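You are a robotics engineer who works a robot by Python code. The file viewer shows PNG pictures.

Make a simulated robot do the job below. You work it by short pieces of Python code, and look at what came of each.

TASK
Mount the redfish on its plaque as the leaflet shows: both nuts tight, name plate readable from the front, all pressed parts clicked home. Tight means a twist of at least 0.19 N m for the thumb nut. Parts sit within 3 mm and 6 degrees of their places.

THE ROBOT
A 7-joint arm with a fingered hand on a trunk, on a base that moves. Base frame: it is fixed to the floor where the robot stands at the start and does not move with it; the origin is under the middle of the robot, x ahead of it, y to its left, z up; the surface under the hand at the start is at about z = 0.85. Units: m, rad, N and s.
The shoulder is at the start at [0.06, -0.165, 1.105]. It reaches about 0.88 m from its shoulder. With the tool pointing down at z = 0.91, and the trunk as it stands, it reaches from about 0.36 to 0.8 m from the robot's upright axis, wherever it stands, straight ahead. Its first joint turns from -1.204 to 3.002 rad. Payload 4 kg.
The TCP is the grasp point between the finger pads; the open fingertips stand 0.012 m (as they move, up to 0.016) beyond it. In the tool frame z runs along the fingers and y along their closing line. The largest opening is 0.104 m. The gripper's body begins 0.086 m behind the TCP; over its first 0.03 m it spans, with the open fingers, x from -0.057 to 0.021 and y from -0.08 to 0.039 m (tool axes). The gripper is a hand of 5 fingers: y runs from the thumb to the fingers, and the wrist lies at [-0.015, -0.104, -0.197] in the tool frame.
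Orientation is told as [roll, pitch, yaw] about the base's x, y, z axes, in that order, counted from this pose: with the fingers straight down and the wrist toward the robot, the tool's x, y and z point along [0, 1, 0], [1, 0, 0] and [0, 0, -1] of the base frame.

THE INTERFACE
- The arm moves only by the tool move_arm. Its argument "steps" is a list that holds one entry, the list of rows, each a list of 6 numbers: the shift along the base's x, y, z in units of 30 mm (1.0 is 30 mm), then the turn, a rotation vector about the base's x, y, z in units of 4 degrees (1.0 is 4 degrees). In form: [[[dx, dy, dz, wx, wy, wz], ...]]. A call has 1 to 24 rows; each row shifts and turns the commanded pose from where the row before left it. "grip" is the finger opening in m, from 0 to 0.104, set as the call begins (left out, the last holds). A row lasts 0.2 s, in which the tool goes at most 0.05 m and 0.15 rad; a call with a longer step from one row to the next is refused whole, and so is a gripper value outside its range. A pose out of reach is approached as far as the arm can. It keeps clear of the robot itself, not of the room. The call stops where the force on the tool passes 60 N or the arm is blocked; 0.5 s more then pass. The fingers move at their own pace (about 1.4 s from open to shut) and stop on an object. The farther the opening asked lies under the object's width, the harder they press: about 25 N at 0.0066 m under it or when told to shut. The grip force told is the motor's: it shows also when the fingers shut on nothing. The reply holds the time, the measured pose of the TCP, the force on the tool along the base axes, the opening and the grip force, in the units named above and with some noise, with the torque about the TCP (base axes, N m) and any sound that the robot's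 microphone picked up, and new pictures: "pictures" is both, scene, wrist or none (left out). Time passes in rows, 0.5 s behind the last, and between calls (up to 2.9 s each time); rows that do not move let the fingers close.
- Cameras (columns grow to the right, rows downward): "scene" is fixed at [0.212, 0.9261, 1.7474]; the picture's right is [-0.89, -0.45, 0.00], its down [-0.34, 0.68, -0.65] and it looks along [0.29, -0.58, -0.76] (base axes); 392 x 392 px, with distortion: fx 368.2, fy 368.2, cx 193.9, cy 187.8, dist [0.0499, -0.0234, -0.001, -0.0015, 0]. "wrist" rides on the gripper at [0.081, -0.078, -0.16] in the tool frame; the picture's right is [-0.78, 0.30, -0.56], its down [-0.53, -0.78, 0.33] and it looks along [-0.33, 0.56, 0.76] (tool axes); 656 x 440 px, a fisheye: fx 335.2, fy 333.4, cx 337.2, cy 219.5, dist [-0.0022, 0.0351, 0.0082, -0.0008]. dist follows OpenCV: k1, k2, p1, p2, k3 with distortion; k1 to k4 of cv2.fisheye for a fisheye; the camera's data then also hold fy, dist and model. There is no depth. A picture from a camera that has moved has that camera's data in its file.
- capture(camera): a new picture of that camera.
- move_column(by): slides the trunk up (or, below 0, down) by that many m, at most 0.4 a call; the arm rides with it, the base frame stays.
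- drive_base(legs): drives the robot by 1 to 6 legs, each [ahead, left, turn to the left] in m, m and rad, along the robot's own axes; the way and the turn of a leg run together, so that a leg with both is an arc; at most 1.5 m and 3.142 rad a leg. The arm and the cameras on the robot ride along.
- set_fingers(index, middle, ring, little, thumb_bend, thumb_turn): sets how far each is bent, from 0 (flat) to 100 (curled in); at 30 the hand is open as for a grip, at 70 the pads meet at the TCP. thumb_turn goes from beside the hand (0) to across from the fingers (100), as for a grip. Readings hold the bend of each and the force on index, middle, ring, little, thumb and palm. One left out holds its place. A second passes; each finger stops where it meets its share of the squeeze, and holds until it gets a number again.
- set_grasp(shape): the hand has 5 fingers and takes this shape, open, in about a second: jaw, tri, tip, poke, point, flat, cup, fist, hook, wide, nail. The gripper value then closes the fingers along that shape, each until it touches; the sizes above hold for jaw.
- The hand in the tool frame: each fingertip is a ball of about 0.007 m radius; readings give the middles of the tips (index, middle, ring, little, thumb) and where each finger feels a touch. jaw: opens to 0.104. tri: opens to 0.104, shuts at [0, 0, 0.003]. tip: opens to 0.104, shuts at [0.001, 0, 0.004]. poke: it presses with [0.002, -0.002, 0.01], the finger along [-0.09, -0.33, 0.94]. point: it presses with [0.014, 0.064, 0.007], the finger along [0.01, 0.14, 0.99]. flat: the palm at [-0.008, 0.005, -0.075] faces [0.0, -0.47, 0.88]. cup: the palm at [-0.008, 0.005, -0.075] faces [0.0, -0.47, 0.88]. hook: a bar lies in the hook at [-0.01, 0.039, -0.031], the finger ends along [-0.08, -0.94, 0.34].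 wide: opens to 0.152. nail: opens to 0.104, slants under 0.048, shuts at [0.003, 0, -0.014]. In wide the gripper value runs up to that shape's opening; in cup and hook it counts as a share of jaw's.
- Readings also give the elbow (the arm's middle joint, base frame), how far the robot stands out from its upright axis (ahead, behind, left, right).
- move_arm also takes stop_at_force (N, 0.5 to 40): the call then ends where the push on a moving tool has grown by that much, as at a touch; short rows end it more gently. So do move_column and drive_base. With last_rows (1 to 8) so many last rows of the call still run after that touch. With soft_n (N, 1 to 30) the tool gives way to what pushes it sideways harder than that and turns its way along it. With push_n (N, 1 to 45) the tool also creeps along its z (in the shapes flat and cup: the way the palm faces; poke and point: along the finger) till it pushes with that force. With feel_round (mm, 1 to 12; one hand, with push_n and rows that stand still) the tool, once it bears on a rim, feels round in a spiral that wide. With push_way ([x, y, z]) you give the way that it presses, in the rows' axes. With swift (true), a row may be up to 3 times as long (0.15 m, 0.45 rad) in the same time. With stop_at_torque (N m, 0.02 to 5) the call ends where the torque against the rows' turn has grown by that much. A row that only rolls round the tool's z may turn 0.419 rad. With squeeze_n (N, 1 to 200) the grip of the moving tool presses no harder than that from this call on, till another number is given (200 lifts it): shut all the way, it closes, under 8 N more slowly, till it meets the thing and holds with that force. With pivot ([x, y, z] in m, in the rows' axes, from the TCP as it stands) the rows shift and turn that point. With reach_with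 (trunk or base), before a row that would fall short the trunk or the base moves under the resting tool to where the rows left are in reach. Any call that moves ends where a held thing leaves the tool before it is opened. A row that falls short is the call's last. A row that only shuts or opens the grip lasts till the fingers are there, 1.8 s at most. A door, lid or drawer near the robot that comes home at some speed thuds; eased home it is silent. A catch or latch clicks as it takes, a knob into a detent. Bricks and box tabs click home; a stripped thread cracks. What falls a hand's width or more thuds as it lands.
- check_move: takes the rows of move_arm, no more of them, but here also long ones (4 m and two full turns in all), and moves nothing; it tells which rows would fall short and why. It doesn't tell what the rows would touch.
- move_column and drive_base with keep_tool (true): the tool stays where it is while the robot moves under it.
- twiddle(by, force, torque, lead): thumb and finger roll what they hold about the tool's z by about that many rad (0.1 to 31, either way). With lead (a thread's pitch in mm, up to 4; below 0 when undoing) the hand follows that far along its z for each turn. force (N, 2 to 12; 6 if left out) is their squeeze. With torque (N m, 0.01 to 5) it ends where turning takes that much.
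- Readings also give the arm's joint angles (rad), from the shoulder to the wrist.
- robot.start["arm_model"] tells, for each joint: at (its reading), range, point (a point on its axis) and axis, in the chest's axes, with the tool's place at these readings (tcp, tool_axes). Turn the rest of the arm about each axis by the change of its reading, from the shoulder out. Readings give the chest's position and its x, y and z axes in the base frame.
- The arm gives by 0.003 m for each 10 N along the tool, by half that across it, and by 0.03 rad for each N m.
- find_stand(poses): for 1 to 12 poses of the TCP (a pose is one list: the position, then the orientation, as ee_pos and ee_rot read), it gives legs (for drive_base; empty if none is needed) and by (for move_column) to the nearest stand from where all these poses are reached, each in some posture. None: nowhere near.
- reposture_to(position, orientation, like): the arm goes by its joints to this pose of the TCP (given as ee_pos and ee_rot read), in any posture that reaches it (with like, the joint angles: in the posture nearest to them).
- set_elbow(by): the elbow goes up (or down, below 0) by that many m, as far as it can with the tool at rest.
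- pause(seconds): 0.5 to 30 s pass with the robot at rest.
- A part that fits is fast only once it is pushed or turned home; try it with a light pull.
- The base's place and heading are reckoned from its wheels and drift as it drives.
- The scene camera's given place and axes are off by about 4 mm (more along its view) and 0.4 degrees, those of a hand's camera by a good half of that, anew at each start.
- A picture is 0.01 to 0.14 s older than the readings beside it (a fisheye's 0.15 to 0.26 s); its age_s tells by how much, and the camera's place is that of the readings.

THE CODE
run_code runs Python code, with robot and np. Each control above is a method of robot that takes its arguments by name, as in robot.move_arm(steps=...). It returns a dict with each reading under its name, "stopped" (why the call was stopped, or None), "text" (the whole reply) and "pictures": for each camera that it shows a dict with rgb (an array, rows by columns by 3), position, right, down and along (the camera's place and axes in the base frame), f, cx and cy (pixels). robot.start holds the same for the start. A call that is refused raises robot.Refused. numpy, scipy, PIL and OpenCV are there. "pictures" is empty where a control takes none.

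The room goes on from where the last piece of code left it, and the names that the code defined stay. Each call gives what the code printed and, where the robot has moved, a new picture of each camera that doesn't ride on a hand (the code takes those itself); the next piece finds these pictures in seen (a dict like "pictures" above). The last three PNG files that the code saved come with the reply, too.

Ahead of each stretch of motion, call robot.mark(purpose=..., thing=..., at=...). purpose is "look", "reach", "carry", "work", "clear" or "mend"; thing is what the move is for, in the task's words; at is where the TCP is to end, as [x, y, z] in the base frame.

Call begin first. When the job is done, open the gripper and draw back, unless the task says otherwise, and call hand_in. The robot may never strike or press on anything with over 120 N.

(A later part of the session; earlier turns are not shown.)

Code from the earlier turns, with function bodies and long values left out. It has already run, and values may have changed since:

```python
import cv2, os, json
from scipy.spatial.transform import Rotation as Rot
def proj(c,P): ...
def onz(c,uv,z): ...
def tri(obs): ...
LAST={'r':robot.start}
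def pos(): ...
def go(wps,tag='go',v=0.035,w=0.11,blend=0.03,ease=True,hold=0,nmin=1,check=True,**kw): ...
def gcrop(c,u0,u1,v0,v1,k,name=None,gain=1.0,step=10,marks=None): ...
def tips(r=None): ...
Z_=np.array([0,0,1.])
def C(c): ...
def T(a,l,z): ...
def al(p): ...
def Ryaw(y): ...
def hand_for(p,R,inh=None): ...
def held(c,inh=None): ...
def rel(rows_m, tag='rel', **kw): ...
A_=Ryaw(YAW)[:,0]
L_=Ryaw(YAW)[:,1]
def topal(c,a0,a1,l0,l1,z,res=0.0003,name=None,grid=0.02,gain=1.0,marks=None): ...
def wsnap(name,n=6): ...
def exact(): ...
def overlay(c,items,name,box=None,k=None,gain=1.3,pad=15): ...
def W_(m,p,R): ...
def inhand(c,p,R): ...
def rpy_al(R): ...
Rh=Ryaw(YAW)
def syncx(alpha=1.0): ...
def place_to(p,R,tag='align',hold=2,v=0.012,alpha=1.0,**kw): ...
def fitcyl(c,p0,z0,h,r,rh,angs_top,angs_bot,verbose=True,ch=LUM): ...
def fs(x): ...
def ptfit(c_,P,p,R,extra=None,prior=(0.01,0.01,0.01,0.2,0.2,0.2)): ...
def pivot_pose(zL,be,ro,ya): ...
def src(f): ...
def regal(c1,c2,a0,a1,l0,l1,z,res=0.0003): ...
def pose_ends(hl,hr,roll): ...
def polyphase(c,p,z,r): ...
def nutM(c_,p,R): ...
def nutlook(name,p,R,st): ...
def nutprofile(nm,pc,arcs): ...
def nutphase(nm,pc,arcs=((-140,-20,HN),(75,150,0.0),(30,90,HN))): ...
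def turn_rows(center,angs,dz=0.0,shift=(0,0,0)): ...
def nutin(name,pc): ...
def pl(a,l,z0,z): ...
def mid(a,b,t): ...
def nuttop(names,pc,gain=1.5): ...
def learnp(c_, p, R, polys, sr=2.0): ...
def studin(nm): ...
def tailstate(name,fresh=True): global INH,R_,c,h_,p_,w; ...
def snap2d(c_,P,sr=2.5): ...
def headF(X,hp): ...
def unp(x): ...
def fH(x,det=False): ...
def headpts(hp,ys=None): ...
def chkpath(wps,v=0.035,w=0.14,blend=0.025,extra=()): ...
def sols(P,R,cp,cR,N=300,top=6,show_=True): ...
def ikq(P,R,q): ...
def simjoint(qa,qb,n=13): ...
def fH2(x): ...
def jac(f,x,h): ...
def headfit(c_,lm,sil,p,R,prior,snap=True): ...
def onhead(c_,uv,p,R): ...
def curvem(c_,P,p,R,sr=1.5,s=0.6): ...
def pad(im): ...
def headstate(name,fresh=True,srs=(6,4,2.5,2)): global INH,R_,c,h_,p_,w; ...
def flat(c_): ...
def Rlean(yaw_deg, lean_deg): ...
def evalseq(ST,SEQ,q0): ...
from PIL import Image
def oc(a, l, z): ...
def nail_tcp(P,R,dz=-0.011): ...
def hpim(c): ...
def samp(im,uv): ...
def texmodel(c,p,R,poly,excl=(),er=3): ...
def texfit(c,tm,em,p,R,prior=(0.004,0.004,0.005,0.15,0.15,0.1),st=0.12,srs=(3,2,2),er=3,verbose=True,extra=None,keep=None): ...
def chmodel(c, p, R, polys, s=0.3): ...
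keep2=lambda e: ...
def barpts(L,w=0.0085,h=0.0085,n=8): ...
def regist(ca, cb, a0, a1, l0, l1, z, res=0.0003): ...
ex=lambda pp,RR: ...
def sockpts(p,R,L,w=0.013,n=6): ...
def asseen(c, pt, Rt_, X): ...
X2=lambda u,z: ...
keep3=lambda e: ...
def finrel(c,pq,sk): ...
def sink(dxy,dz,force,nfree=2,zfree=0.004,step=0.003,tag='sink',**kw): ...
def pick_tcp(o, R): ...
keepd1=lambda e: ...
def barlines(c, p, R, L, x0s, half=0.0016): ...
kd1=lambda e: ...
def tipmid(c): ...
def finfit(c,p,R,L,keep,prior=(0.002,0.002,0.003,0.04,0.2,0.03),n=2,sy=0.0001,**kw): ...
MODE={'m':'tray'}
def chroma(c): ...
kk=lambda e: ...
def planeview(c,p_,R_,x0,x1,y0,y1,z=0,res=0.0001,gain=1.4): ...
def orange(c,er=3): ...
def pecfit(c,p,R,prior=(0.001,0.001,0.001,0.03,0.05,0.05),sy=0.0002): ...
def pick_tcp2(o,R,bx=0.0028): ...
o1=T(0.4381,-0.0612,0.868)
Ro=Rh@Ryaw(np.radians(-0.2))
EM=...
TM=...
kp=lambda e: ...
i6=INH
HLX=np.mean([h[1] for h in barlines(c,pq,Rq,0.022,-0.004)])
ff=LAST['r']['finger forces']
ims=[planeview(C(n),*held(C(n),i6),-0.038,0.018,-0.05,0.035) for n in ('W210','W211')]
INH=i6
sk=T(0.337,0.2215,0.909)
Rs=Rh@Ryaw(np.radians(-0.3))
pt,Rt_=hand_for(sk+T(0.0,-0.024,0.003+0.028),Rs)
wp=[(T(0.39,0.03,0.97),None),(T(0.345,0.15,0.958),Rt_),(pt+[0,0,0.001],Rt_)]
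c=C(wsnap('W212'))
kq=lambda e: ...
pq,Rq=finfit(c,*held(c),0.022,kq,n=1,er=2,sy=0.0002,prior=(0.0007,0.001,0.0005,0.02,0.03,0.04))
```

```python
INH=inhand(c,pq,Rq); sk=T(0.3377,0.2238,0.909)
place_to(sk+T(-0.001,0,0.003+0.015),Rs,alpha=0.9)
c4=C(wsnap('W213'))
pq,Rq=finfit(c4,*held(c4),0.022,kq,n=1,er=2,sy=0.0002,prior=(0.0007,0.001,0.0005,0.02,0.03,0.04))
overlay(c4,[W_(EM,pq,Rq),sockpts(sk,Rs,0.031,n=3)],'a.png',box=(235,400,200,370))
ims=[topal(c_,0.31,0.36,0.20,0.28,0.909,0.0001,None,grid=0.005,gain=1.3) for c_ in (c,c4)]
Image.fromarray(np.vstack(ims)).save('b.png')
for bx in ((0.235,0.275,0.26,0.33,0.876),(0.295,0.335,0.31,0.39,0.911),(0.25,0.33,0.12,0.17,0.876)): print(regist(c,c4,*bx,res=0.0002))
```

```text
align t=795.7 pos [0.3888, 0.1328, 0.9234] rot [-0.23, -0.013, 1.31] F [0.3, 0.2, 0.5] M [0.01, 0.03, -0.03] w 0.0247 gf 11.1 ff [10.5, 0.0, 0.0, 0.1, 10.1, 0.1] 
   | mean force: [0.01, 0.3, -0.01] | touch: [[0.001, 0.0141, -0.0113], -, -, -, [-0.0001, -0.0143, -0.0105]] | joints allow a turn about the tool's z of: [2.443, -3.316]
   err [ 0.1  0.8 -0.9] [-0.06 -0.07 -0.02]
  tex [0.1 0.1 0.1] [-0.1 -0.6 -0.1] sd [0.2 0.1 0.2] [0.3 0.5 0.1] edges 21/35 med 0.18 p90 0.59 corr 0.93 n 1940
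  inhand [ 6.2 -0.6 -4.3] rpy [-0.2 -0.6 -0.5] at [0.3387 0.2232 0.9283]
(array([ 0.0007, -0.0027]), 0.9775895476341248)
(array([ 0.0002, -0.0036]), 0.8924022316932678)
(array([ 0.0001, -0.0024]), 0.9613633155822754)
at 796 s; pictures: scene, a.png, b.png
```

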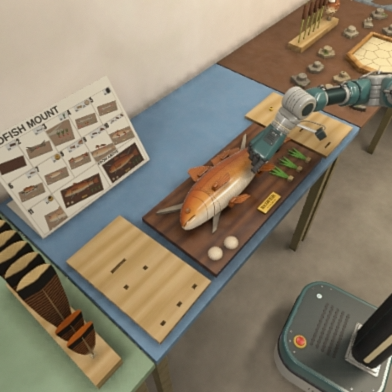

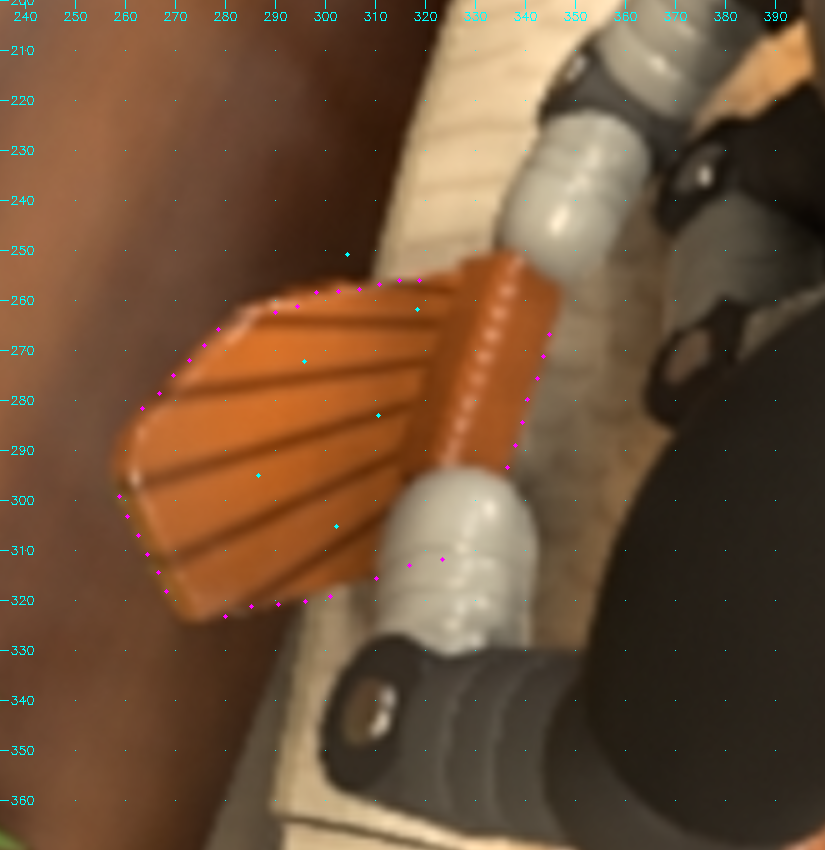

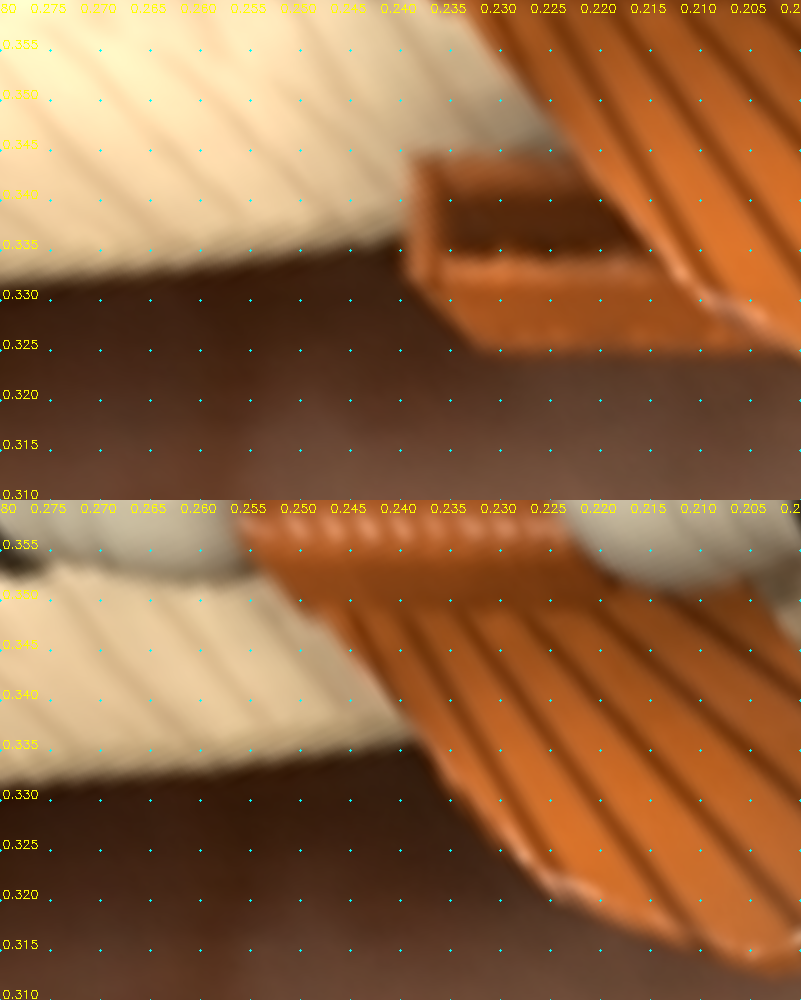

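```python
sk=T(0.338,0.2213,0.909)
robot.mark(purpose='work',thing='anal fin',at=[float(x) for x in sk+T(0.006,0,0)])
r=sink((-0.0007,-0.0019),0.023,5,nfree=2,zfree=0.002)
c5=C(wsnap('W214')); pq,Rq=finfit(c5,*held(c5),0.022,kq,n=2,er=2,sy=0.001,prior=(0.002,0.001,0.003,0.02,0.08,0.04))
overlay(c5,[W_(EM,pq,Rq),sockpts(sk,Rs,0.031,n=3)],'a.png',box=(235,400,200,370))
for bx in ((0.235,0.275,0.26,0.33,0.876),(0.25,0.33,0.12,0.17,0.876)): print(regist(c4,c5,*bx,res=0.0002))
```

```text
sink t=798.0 pos [0.3877, 0.1293, 0.9092] rot [-0.23, -0.013, 1.311] F [-2.5, -1.0, 1.1] M [0.0, -0.02, -0.01] w 0.0247 gf 11.2 ff [10.9, 0.0, 0.1, 0.1, 11.9, 0.0] STOP:stopped in row 9: the force on the tool changed by as much as was asked; the commanded pose now lies on the row's line, as far along as the tool got
   | touch: [[0.0006, 0.0152, -0.0112], -, -, -, [-0.0004, -0.0148, -0.0096]] | joints allow a turn about the tool's z of: [2.443, -3.316] | heard: snap | stopped in row 9: the force on the tool changed by as much as was asked; the commanded pose now lies on the row's line, as far along as the tool got
  tex [-0. -0.  0.] [ 0.  0. -0.] sd [0.2 0.2 0.3] [0.3 0.4 0.2] edges 23/35 med 0.21 p90 0.90 corr 0.92 n 1969
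  inhand [ 6.  -0.3 -4. ] rpy [ 0.1 -2.2 -0.1] at [0.3378 0.2213 0.9142]
(array([-0.0013,  0.0013]), 0.973508894443512)
(array([-0.0003,  0.0003]), 0.9702383875846863)
at 798 s; pictures: scene, a.png
```

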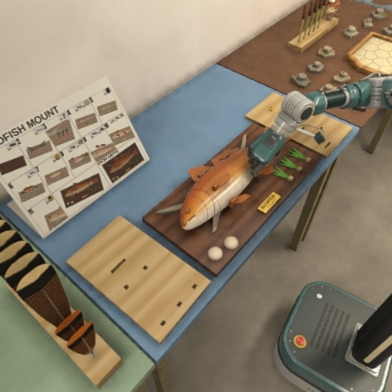

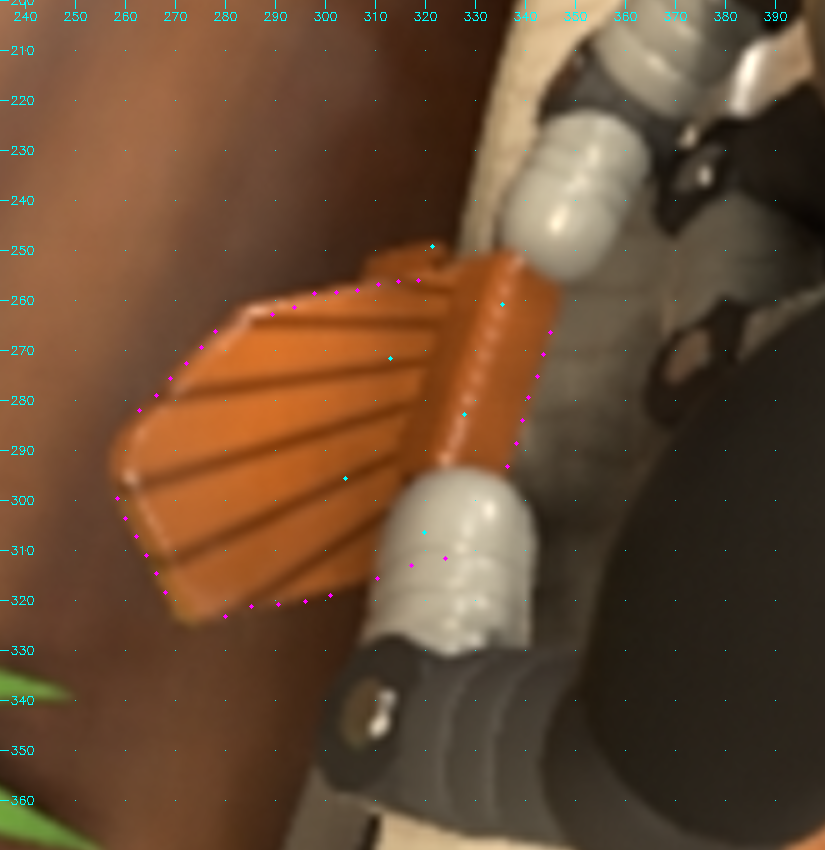

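```python
r=rel([(0,0,-0.0015)]*6,tag='press',stop_at_force=11)
r=rel([(0,0,0.0012)]*5,tag='pull',stop_at_force=3)
c6=C(wsnap('W215')); pq2,Rq2=finfit(c6,pq,Rq,0.022,kq,n=1,er=2,sy=0.001,prior=(0.002,0.001,0.003,0.02,0.08,0.04))
print(regist(c5,c6,0.25,0.33,0.12,0.17,0.876,res=0.0002),regist(c5,c6,0.30,0.335,0.182,0.225,0.913,res=0.0002))
eye=T(0.503,-0.117,0.87)
ims=[]
for n in ('W176','W180','W75','W208','W117','W119'):
    c=C(n); u=proj(c,eye if n not in('W75','W117','W119') else T(0.5065,-0.114,0.87)); print(n,u,al(np.array(c['position'])))
    if 22<u[0]<634 and 22<u[1]<418: ims.append(gcrop(c,int(u[0])-22,int(u[0])+22,int(u[1])-22,int(u[1])+22,9,None,gain=1.2))
Image.fromarray(np.hstack(ims[:4])).save('a.png')
peg=T(0.396,0.497,0.94); ims=[]
for n in ('W174','W175','W195','W197','W188','W190','W203','W205'):
    c=C(n); u=proj(c,peg if n!='W174' else T(0.395,0.499,0.94)); print(n,u,al(np.array(c['position'])))
    if 22<u[0]<634 and 22<u[1]<418: ims.append(gcrop(c,int(u[0])-22,int(u[0])+22,int(u[1])-22,int(u[1])+22,9,None,gain=1.1))
Image.fromarray(np.vstack([np.hstack(ims[:4]),np.hstack((ims[4:]+ims[:4])[:4])])).save('b.png')
```

```text
press t=799.7 pos [0.3888, 0.131, 0.9079] rot [-0.233, -0.017, 1.313] F [-2.8, -1.1, 2.9] M [-0.07, 0.02, 0.02] w 0.021 gf 10.8 ff [10.2, 0.0, 0.1, 0.0, 14.1, 0.1] STOP:stopped in row 6: the force on the tool changed by as much as was asked; the commanded pose now lies on the row's line, as far along as the tool got
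   | touch: [[-0.0003, 0.0136, -0.009], -, -, -, [0.0011, -0.0152, -0.0076]] | joints allow a turn about the tool's z of: [2.443, -3.316] | stopped in row 6: the force on the tool changed by as much as was asked; the commanded pose now lies on the row's line, as far along as the tool got
pull t=801.0 pos [0.389, 0.1305, 0.9092] rot [-0.225, -0.01, 1.314] F [-1.8, 1.5, -1.6] M [-0.05, -0.03, 0.03] w 0.0192 gf 10.5 ff [9.8, 0.0, 0.0, 0.0, 9.2, 0.1] STOP:stopped in row 4: the force on the tool changed by as much as was asked; the commanded pose now lies on the row's line, as far along as the tool got
   | touch: [[0.0002, 0.015, -0.0093], -, -, -, [0.0005, -0.0165, -0.0075]] | joints allow a turn about the tool's z of: [2.443, -3.316] | stopped in row 4: the force on the tool changed by as much as was asked; the commanded pose now lies on the row's line, as far along as the tool got
  tex [ 2.2  1.1 -1. ] [-0.6 -0.6 -0.2] sd [0.3 0.2 0.3] [0.4 0.6 0.2] edges 21/35 med 0.30 p90 1.12 corr 0.92 n 1980
  inhand [ 6.1 -0.6 -3.6] rpy [-0.5 -2.8 -0.3] at [0.34   0.2224 0.9133]
(array([0.0009, 0.0009]), 0.9827089309692383) (array([0.0017, 0.0007]), 0.9742168188095093)
W176 [437.9575 389.9105] [ 0.3055 -0.1682  1.1041]
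W180 [412.2395 402.7566] [ 0.3178 -0.1538  1.1195]
W75 [228.5045 322.3443] [ 0.4818 -0.0335  1.1506]
W208 [340.6599 394.6436] [ 0.3285 -0.1385  1.0239]
W117 [332.9818 278.7779] [0.4261 0.0154 1.0862]
W119 [373.5928 251.6393] [0.4549 0.027  1.0258]
W174 [242.7537 262.2662] [0.3055 0.5329 1.1543]
W175 [210.1981  67.3227] [0.1966 0.3779 1.1542]
W195 [334.9369 178.3949] [0.3165 0.3195 1.1436]
W197 [373.2036 178.0114] [0.3059 0.317  1.1141]
W188 [295.7674  66.9186] [0.4223 0.2751 1.1164]
W190 [324.9191  56.2807] [0.4176 0.2708 1.0872]
W203 [414.902  181.3603] [0.2195 0.2779 1.0758]
W205 [443.9464 181.5478] [0.2199 0.3003 1.0505]
at 801 s; pictures: scene, a.png, b.png
```

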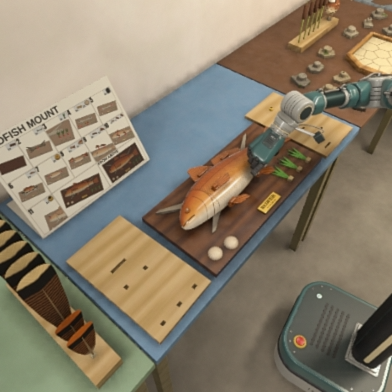

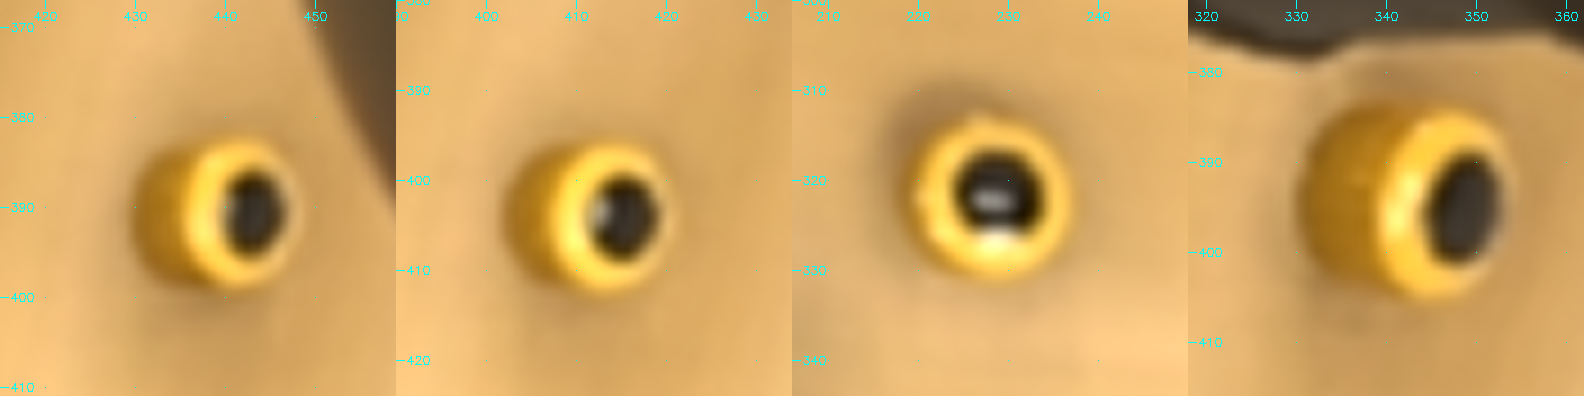

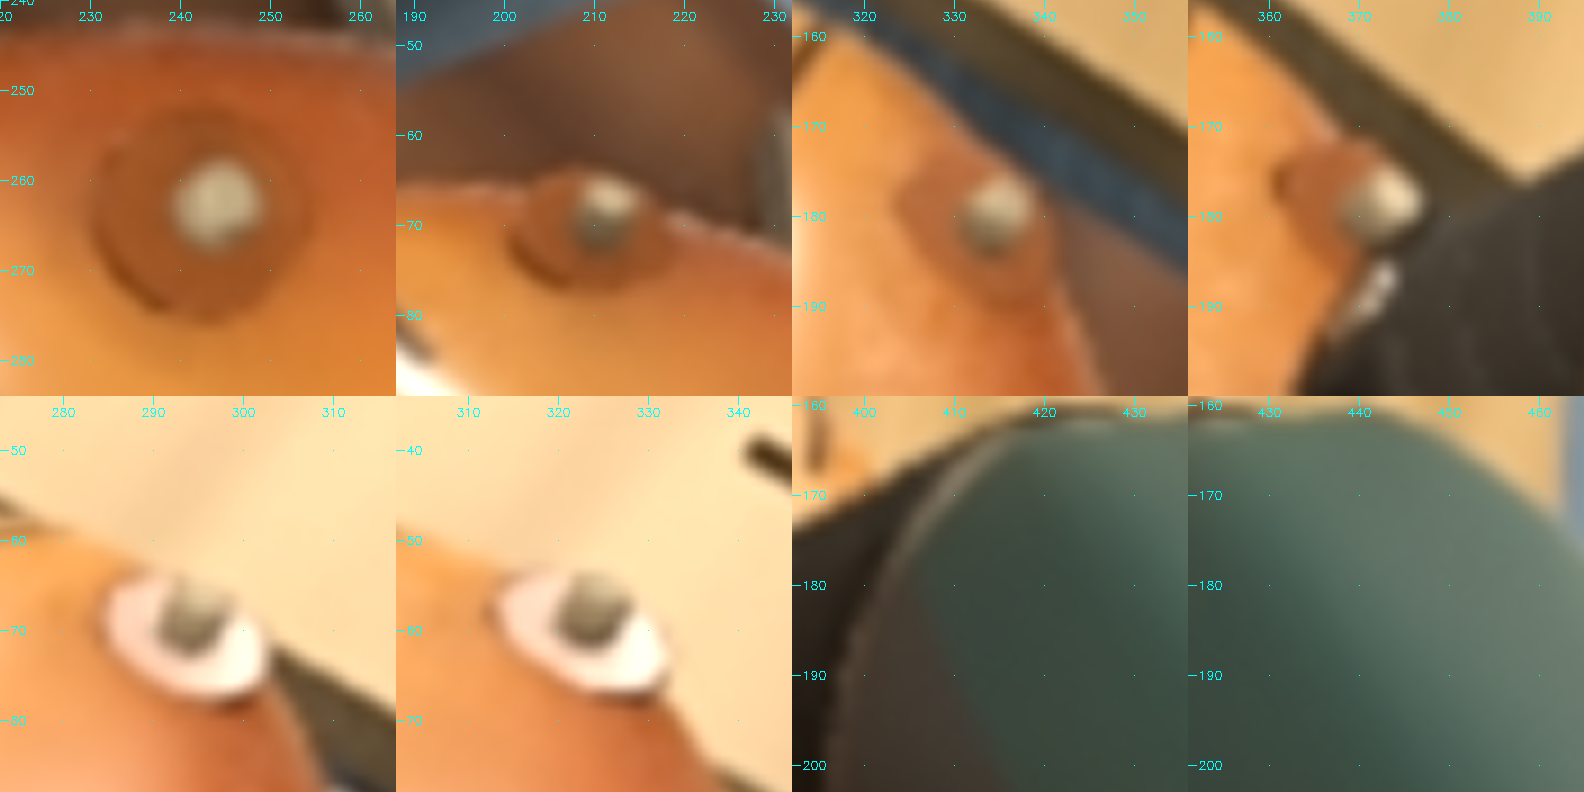

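```python
P,e=tri([(C(n),u) for n,u in (('W175',(211.5,66.5)),('W195',(336,178)),('W197',(373.7,178)),('W188',(295.5,65.5)),('W190',(324.5,55.5)))]); print('peg top',al(P),e)
P,e=tri([(C(n),u) for n,u in (('W175',(209.5,71)),('W195',(332.5,181.5)),('W188',(293.5,69.5)),('W190',(322.5,59.7)))]); print('pad',al(P),e)
for z in (0.874,0.876,0.878):
    print(z,[al(onz(C(n),u,z)).round(4)[:2] for n,u in (('W176',(443,390.5)),('W180',(415,404)),('W208',(348.5,395)))])
def ring(p,r,z,n=24): t=np.linspace(0,2*np.pi,n,endpoint=False); return np.array(p)+np.c_[r*np.cos(t),r*np.sin(t),np.full(n,z)]
e0=T(0.5015,-0.1168,0.864)
ims=[overlay(C(n),[ring(e0,0.0075,0),ring(e0,0.0075,0.0095),ring(e0,0.0043,0.012)],None,box=b,k=12,gain=1.1) for n,b in (('W176',(418,458,370,410)),('W180',(392,432,383,423)),('W208',(322,362,375,415)))]
Image.fromarray(np.hstack(ims)).save('a.png'); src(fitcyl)
q0=np.array(LAST['r']['joint angles'])
for y1,y2 in ((90,45),(70,45),(70,30),(60,15),(45,45),(45,0),(30,30)):
    M,E,Q=evalseq([(-0.12,0.18,0.15,0.12)],[('ana',(0.343,0.22,0.91),90,-13),('pick',(0.502,-0.117,0.86),y1,0),('eye',(0.395,0.497,0.93),y2,0)],q0); print(y1,y2,M.round(2),E.min().round(3),Q[0,2].round(2),Q[0,-1].round(2))
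```

```text
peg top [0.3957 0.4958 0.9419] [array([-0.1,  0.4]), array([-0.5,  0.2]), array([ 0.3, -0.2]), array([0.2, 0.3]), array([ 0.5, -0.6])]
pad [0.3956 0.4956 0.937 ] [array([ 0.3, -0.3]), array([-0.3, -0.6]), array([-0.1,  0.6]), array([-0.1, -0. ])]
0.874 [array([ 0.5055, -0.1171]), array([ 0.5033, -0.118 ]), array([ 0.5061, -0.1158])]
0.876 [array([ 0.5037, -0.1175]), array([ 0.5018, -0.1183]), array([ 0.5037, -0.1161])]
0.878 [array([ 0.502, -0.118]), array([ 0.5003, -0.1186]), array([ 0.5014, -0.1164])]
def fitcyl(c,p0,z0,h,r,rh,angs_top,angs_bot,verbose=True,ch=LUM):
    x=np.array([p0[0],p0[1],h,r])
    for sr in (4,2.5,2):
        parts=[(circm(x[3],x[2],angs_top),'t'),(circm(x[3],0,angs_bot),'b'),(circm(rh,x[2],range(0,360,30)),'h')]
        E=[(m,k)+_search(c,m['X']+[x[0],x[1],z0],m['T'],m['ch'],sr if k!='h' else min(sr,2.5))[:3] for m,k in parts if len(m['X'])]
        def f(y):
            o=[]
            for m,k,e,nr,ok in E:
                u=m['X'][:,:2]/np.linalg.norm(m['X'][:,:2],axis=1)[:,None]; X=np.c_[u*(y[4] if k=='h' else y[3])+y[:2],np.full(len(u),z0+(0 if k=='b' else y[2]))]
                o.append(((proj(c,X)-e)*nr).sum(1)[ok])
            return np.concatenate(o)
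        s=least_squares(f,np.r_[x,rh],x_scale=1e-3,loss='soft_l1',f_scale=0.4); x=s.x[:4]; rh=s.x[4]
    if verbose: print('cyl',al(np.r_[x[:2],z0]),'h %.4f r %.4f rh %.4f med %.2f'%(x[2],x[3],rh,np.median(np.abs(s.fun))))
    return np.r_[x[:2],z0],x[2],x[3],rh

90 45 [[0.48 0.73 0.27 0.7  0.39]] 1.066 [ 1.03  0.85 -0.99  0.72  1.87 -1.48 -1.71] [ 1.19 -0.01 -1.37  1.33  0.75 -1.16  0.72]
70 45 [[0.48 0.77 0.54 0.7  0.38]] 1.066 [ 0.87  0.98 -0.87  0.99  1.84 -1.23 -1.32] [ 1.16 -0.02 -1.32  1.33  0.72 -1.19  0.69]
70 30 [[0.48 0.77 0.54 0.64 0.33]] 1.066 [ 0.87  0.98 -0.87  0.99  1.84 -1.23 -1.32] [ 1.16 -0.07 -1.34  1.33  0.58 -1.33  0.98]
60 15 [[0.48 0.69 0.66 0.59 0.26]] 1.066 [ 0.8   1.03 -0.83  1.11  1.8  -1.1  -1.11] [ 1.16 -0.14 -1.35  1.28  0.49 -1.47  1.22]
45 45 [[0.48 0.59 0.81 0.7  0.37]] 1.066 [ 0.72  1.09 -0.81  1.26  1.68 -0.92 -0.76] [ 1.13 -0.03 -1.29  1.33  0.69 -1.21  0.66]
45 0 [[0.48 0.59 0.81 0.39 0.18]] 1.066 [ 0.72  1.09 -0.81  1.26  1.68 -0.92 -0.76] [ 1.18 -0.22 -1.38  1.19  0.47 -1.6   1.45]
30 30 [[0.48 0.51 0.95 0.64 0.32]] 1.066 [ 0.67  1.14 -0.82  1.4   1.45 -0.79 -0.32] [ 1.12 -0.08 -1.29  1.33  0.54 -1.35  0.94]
at 801 s; pictures: a.png
```

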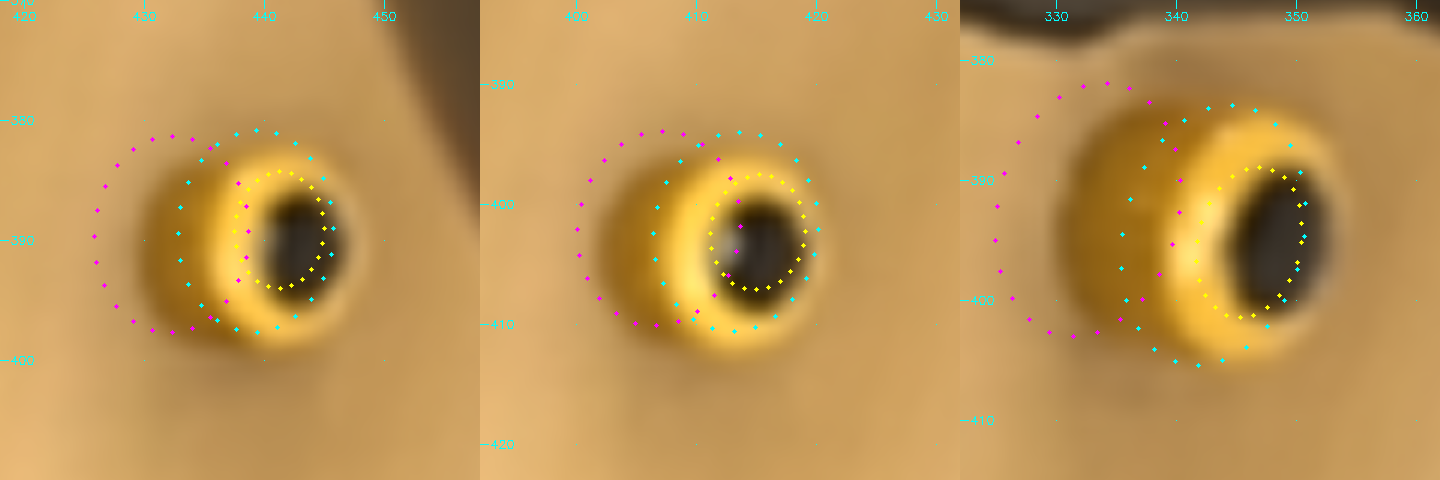

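```python
p=pos()
robot.mark(purpose='clear',thing='anal fin',at=[float(x) for x in p+[0,0,0.04]])
r=rel([(0,0,0)]*2,tag='open',grip=0.038); p=syncx(1.0).copy()
c7_=C(wsnap('W216')); gcrop(c7_,240,370,225,350,7,'c.png',gain=1.4)
go([(p+T(-0.002,0,0.024),None)],tag='rise',v=0.014,ease=False)
Rd=Rlean(45,0); e0=T(0.505,-0.1172,0.864); tp=pick_tcp2(e0,Rd,bx=0.003); print(al(tp))
robot.mark(purpose='reach',thing='eye',at=[float(x) for x in tp])
wp=[(p+T(0.0,-0.015,0.06),None),(T(0.41,0.06,0.985),Rlean(75,-8)),(T(0.495,-0.10,0.94),Rd),(tp+[0,0,0.05],Rd),(tp+[0,0,0.022],Rd)]
print(chkpath(wp,v=0.038))
go(wp,tag='to eye',v=0.038,w=0.12,hold=2,blend=0.02,grip=0.026)
c=C(wsnap('W217'))
gcrop(c,280,380,220,340,8,'a.png',gain=1.2)
ims=[topal(c,0.485,0.525,-0.14,-0.095,z,0.00007,None,grid=0.005,gain=1.1,marks=tips()[[0,4]]) for z in (0.864,0.874)]
Image.fromarray(np.hstack(ims)).save('b.png')
print(al(tips())[[0,4]], al(exact()[0]))
```

```text
open t=802.7 pos [0.389, 0.1305, 0.9092] rot [-0.223, -0.011, 1.316] F [-0.3, -0.3, 0.9] M [0.0, 0.0, 0.02] w 0.0373 gf 0.0 ff [0.0, 0.0, 0.1, 0.1, 0.0, 0.1] 
   | mean force: [-0.99, 0.43, -0.4] | joints allow a turn about the tool's z of: [2.443, -3.316]
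rise t=804.3 pos [0.387, 0.1317, 0.9328] rot [-0.224, -0.009, 1.313] F [-0.6, -0.7, 0.3] M [0.02, 0.0, -0.03] w 0.0374 gf 0.0 ff [0.0, 0.0, 0.1, 0.0, 0.0, 0.0] 
   | joints allow a turn about the tool's z of: [2.269, -3.316]
   err [ 0.2  1.8 -0.8] [-0.11  0.11 -0.04]
[ 0.5077 -0.1188  0.859 ]
(14, 'every row is in reach')
to eye t=808.4 pos [0.4599, -0.2403, 0.8773] rot [-0.002, -0.001, 0.534] F [0.5, -0.8, 0.1] M [0.03, 0.0, 0.01] w 0.0267 gf 0.0 ff [0.1, 0.0, 0.1, 0.0, 0.0, 0.0] 
   | mean force: [-0.07, 0.04, -0.02] | joints allow a turn about the tool's z of: [3.491, -1.222]
   err [-2.4  0.7 -3.7] [-0.07 -0.11 -0.03]
[[ 0.5177 -0.1024  0.8915]
 [ 0.4893 -0.1318  0.8924]] [ 0.5059 -0.1192  0.8775]
at 808 s; pictures: scene, c.png, a.png, b.png
```

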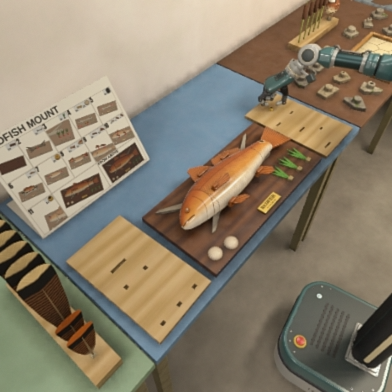

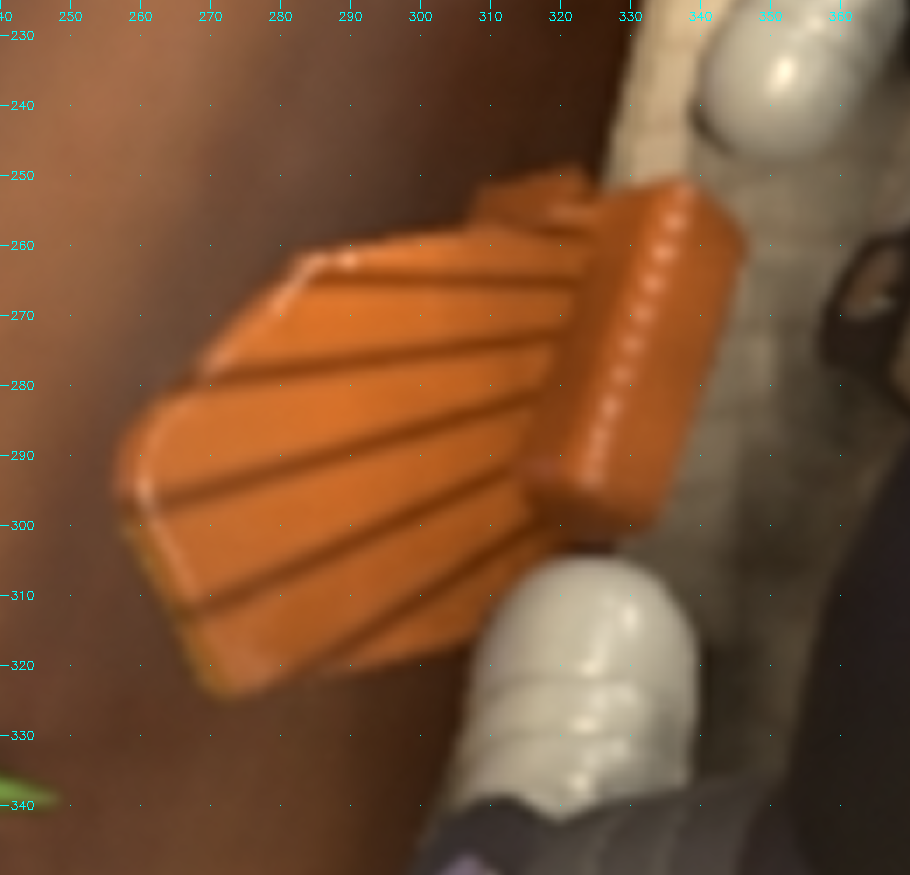

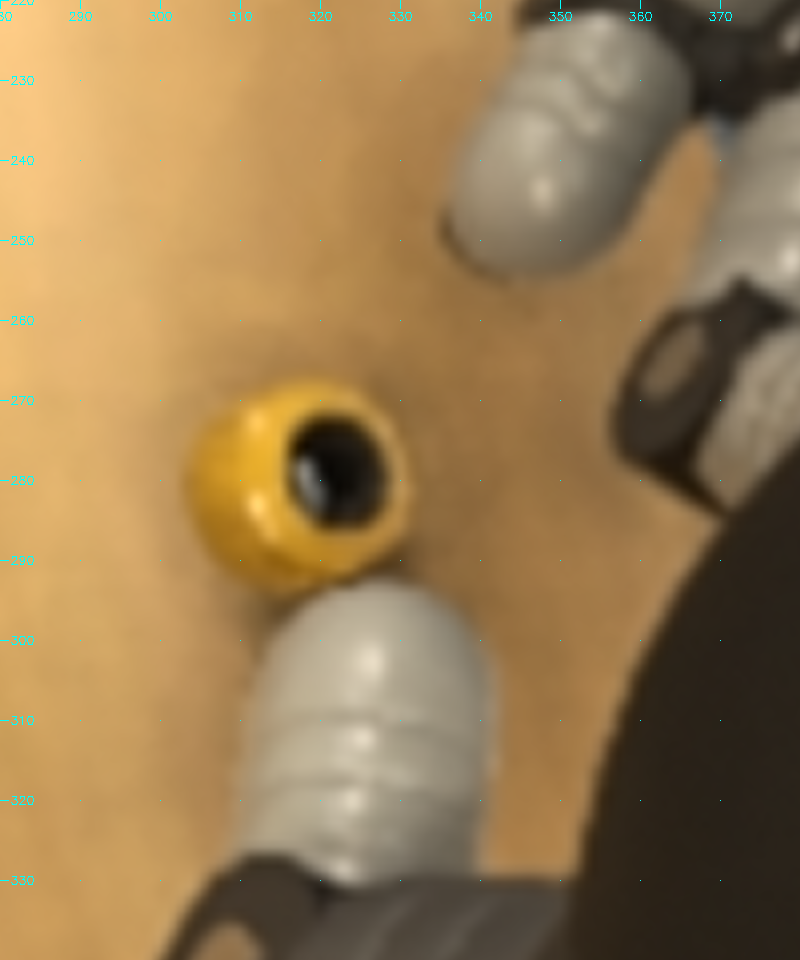

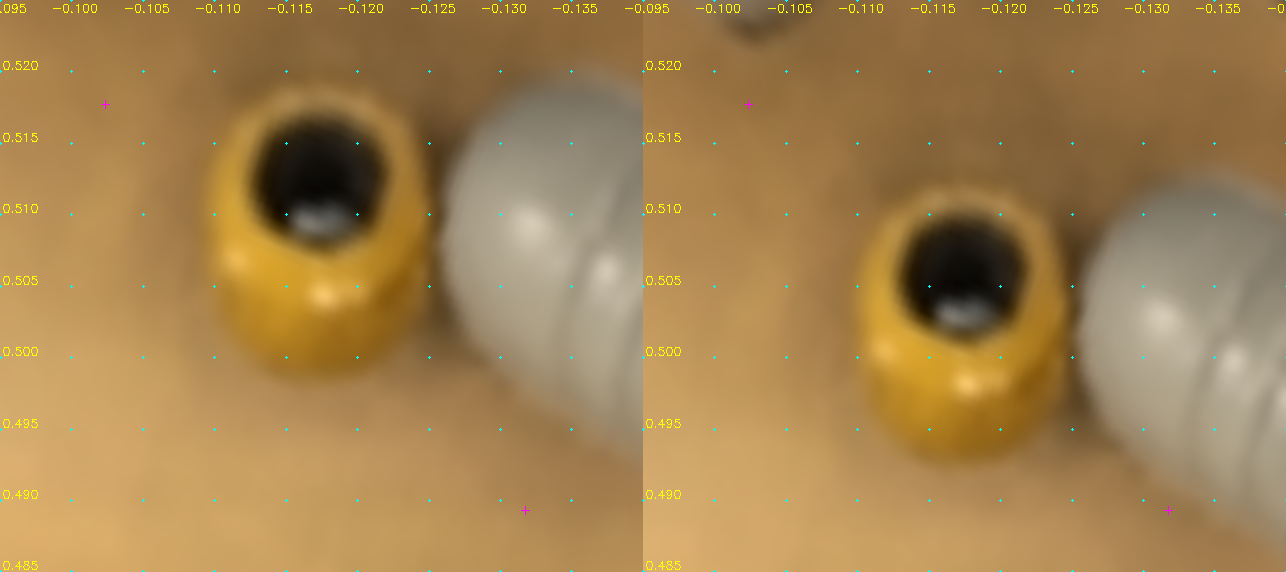

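```python
r=sink((0.0026,-0.0005),0.024,2,nfree=2,zfree=0.005,step=0.0035)
c=C(wsnap('W218'))
gcrop(c,290,380,220,330,9,'a.png',gain=1.2)
ims=[topal(c,0.485,0.525,-0.14,-0.095,z,0.00007,None,grid=0.005,gain=1.1,marks=tips()[[0,4]]) for z in (0.864,0.874)]
Image.fromarray(np.hstack(ims)).save('b.png')
print(al(tips())[[0,4]], al(exact()[0]),LAST['r']['fingertips'][0::4])
```

```text
sink t=810.9 pos [0.4636, -0.2419, 0.857] rot [-0.002, -0.002, 0.534] F [-0.3, -0.5, 1.3] M [0.03, 0.0, -0.01] w 0.0263 gf 0.0 ff [1.6, 0.1, 0.0, 0.1, 0.0, 0.0] STOP:stopped in row 8: the force on the tool changed by as much as was asked; the commanded pose now lies on the row's line, as far along as the tool got
   | touch: [[0.0063, 0.0162, -0.0066], -, -, -, -] | joints allow a turn about the tool's z of: [3.316, -1.047] | stopped in row 8: the force on the tool changed by as much as was asked; the commanded pose now lies on the row's line, as far along as the tool got
[[ 0.5217 -0.103   0.8712]
 [ 0.4932 -0.1324  0.8721]] [ 0.5096 -0.1191  0.8573] [[0.0026, 0.0204, -0.0142], [0.0019, -0.0205, -0.0151]]
at 811 s; pictures: scene, a.png, b.png
```

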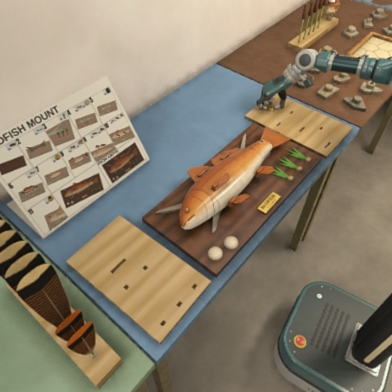

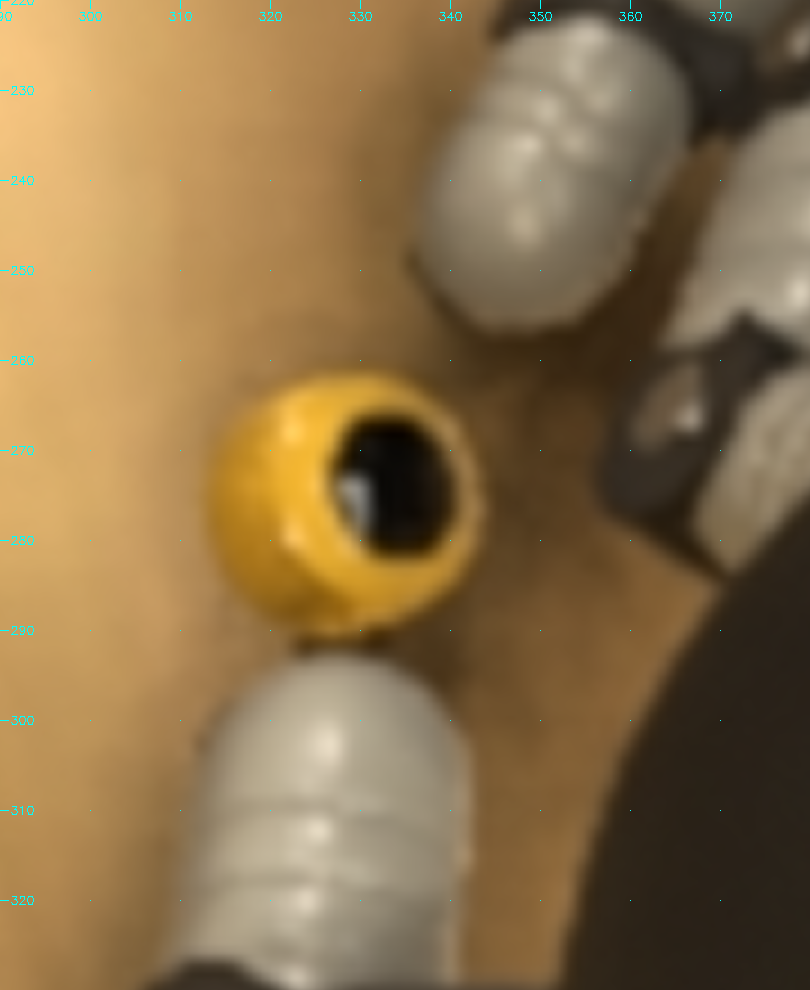

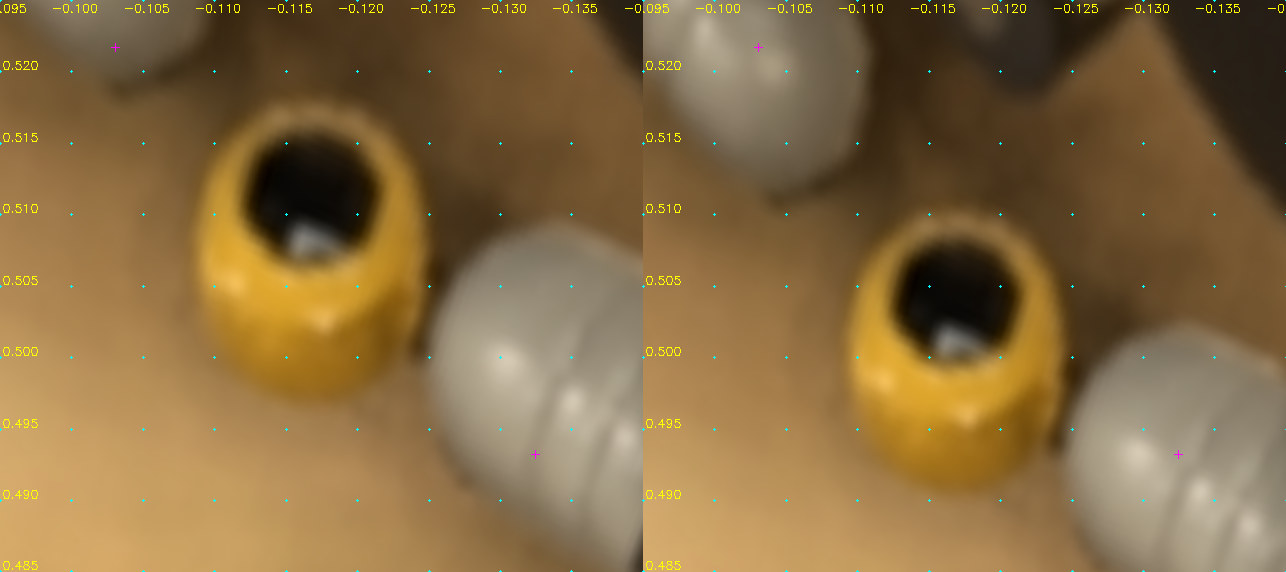

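```python
d=Rd@np.array([0.0023,-0.001,0])
r=rel([tuple(d+[0,0,0.0006]),(0,0,0),(0,0,0)],tag='centre')
c=C(wsnap('W219'))
def pupil(c,uv,rad=13):
    g=c['rgb'].astype(np.float32); v0,u0=int(uv[1]),int(uv[0]); sub=g[v0-rad:v0+rad+1,u0-rad:u0+rad+1]
    k=6; s=cv2.resize(sub,None,fx=k,fy=k,interpolation=cv2.INTER_CUBIC); y=s[...,0]-s[...,2]
    m=(y<0.45*np.percentile(y,90)).astype(np.uint8); n,lab=cv2.connectedComponents(m); l=lab[rad*k+k//2,rad*k+k//2]
    vv,uu=np.nonzero(lab==l); return np.array([(uu.mean()+0.5)/k-0.5+u0-rad,(vv.mean()+0.5)/k-0.5+v0-rad]),np.sqrt(len(uu)/np.pi)/k
u,rr=pupil(c,proj(c,T(0.5045,-0.117,0.874))); e=onz(c,u,0.874); f=tips()[[0,4]].mean(0); print(u,rr,al(e),(Rd.T@(e-f)*1e3).round(1))
assert abs((Rd.T@(e-f))[0])<0.0025
r=rel([[0]*6],tag='pinch',grip=0,squeeze_n=8,push_n=1.5)
c=C(wsnap('W220')); gcrop(c,290,380,220,330,9,'a.png',gain=1.2)
print(al(tips())[[0,4]], al(exact()[0]),LAST['r']['fingertips'][0::4])
```

```text
centre t=811.6 pos [0.4621, -0.2395, 0.8585] rot [-0.002, -0.002, 0.534] F [-0.4, -1.2, 2.3] M [0.07, -0.02, 0.0] w 0.0263 gf 0.0 ff [2.3, 0.0, 0.0, 0.1, 0.0, 0.0] 
   | mean force: [0.48, -0.5, 1.72] | touch: [[0.006, 0.0163, -0.0066], -, -, -, -] | joints allow a turn about the tool's z of: [3.491, -1.047]
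[337.7853 273.9327] 7.235546581700009 [ 0.5043 -0.1161  0.874 ] [ 0.5 -1.  -0.9]
pinch t=813.2 pos [0.4625, -0.2392, 0.8587] rot [-0.002, -0.001, 0.534] F [-0.3, -0.3, 1.5] M [0.03, 0.0, -0.02] w 0.0096 gf 7.8 ff [6.4, 0.0, 0.0, 0.0, 6.6, 0.0] 
   | touch: [[0.0036, 0.0063, -0.0095], -, -, -, [0.0032, -0.0093, -0.0121]] | joints allow a turn about the tool's z of: [3.491, -1.047]
[[ 0.5127 -0.1064  0.8728]
 [ 0.4956 -0.1245  0.8736]] [ 0.5078 -0.1178  0.8579] [[0.0037, 0.0112, -0.0141], [0.003, -0.0137, -0.0149]]
at 813 s; pictures: scene, a.png
```

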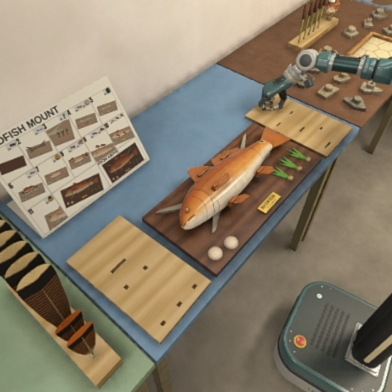

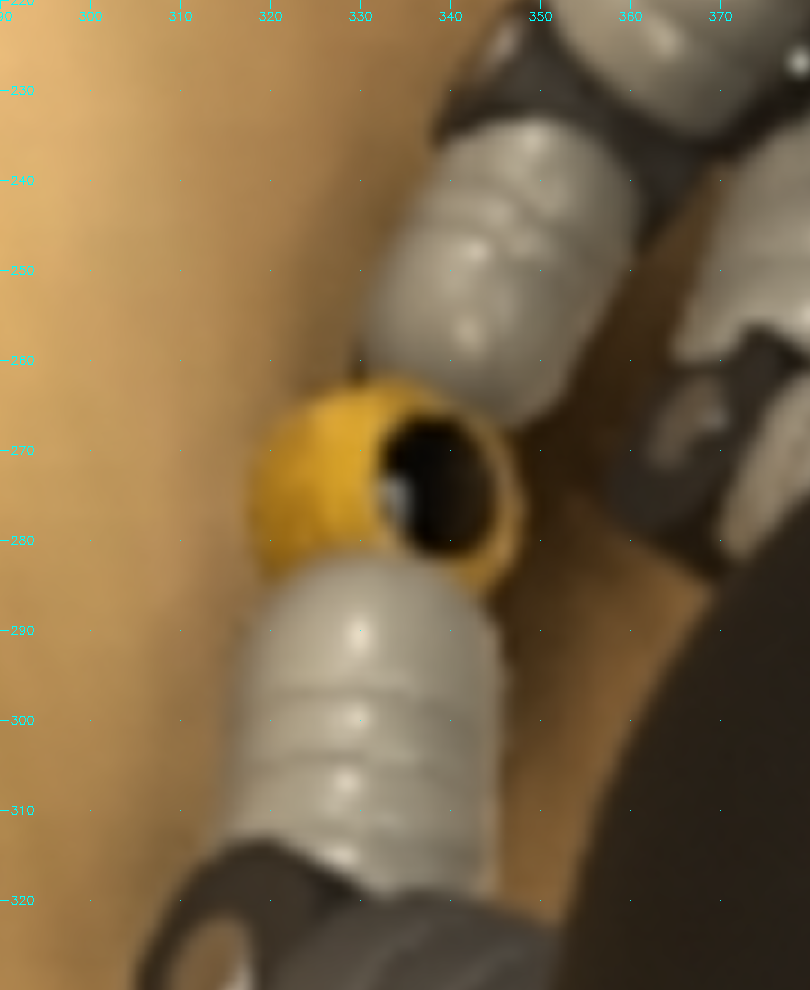

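```python
robot.mark(purpose='carry',thing='eye',at=[float(x) for x in T(0.398,0.494,0.931)])
syncx(0.5)
r=rel([(0,0,0.003),(0,0,0.006),(0,0,0.008),(0,0,0.012)]+[tuple(-0.002*A_+0.003*L_+0.02*Z_),tuple(-0.003*A_+0.008*L_+0.02*Z_),tuple(-0.003*A_+0.01*L_+0.012*Z_),(0,0,0)],tag='lift')
c=C(wsnap('W221'))
ims=[gcrop(C(n),308,358,250,300,10,None,gain=g,step=5) for n,g in (('W219',1.4),('W220',1.4),('W221',1.2))]
Image.fromarray(np.hstack(ims)).save('a.png')
print(LAST['r']['fingertips'][0::4])
topal(c,0.47,0.54,-0.15,-0.08,0.864,0.0001,'b.png',grid=0.01)
```

```text
lift t=815.2 pos [0.4611, -0.2161, 0.9369] rot [-0.004, -0.001, 0.534] F [1.0, -0.1, 0.4] M [-0.02, -0.01, -0.05] w 0.0092 gf 8.0 ff [7.4, 0.1, 0.0, 0.0, 7.5, 0.0] 
   | touch: [[0.0043, 0.0062, -0.0107], -, -, -, [0.003, -0.008, -0.0114]] | joints allow a turn about the tool's z of: [3.491, -1.745]
[[0.0037, 0.0112, -0.0141], [0.003, -0.0137, -0.0149]]
at 815 s; pictures: scene, a.png, b.png
```

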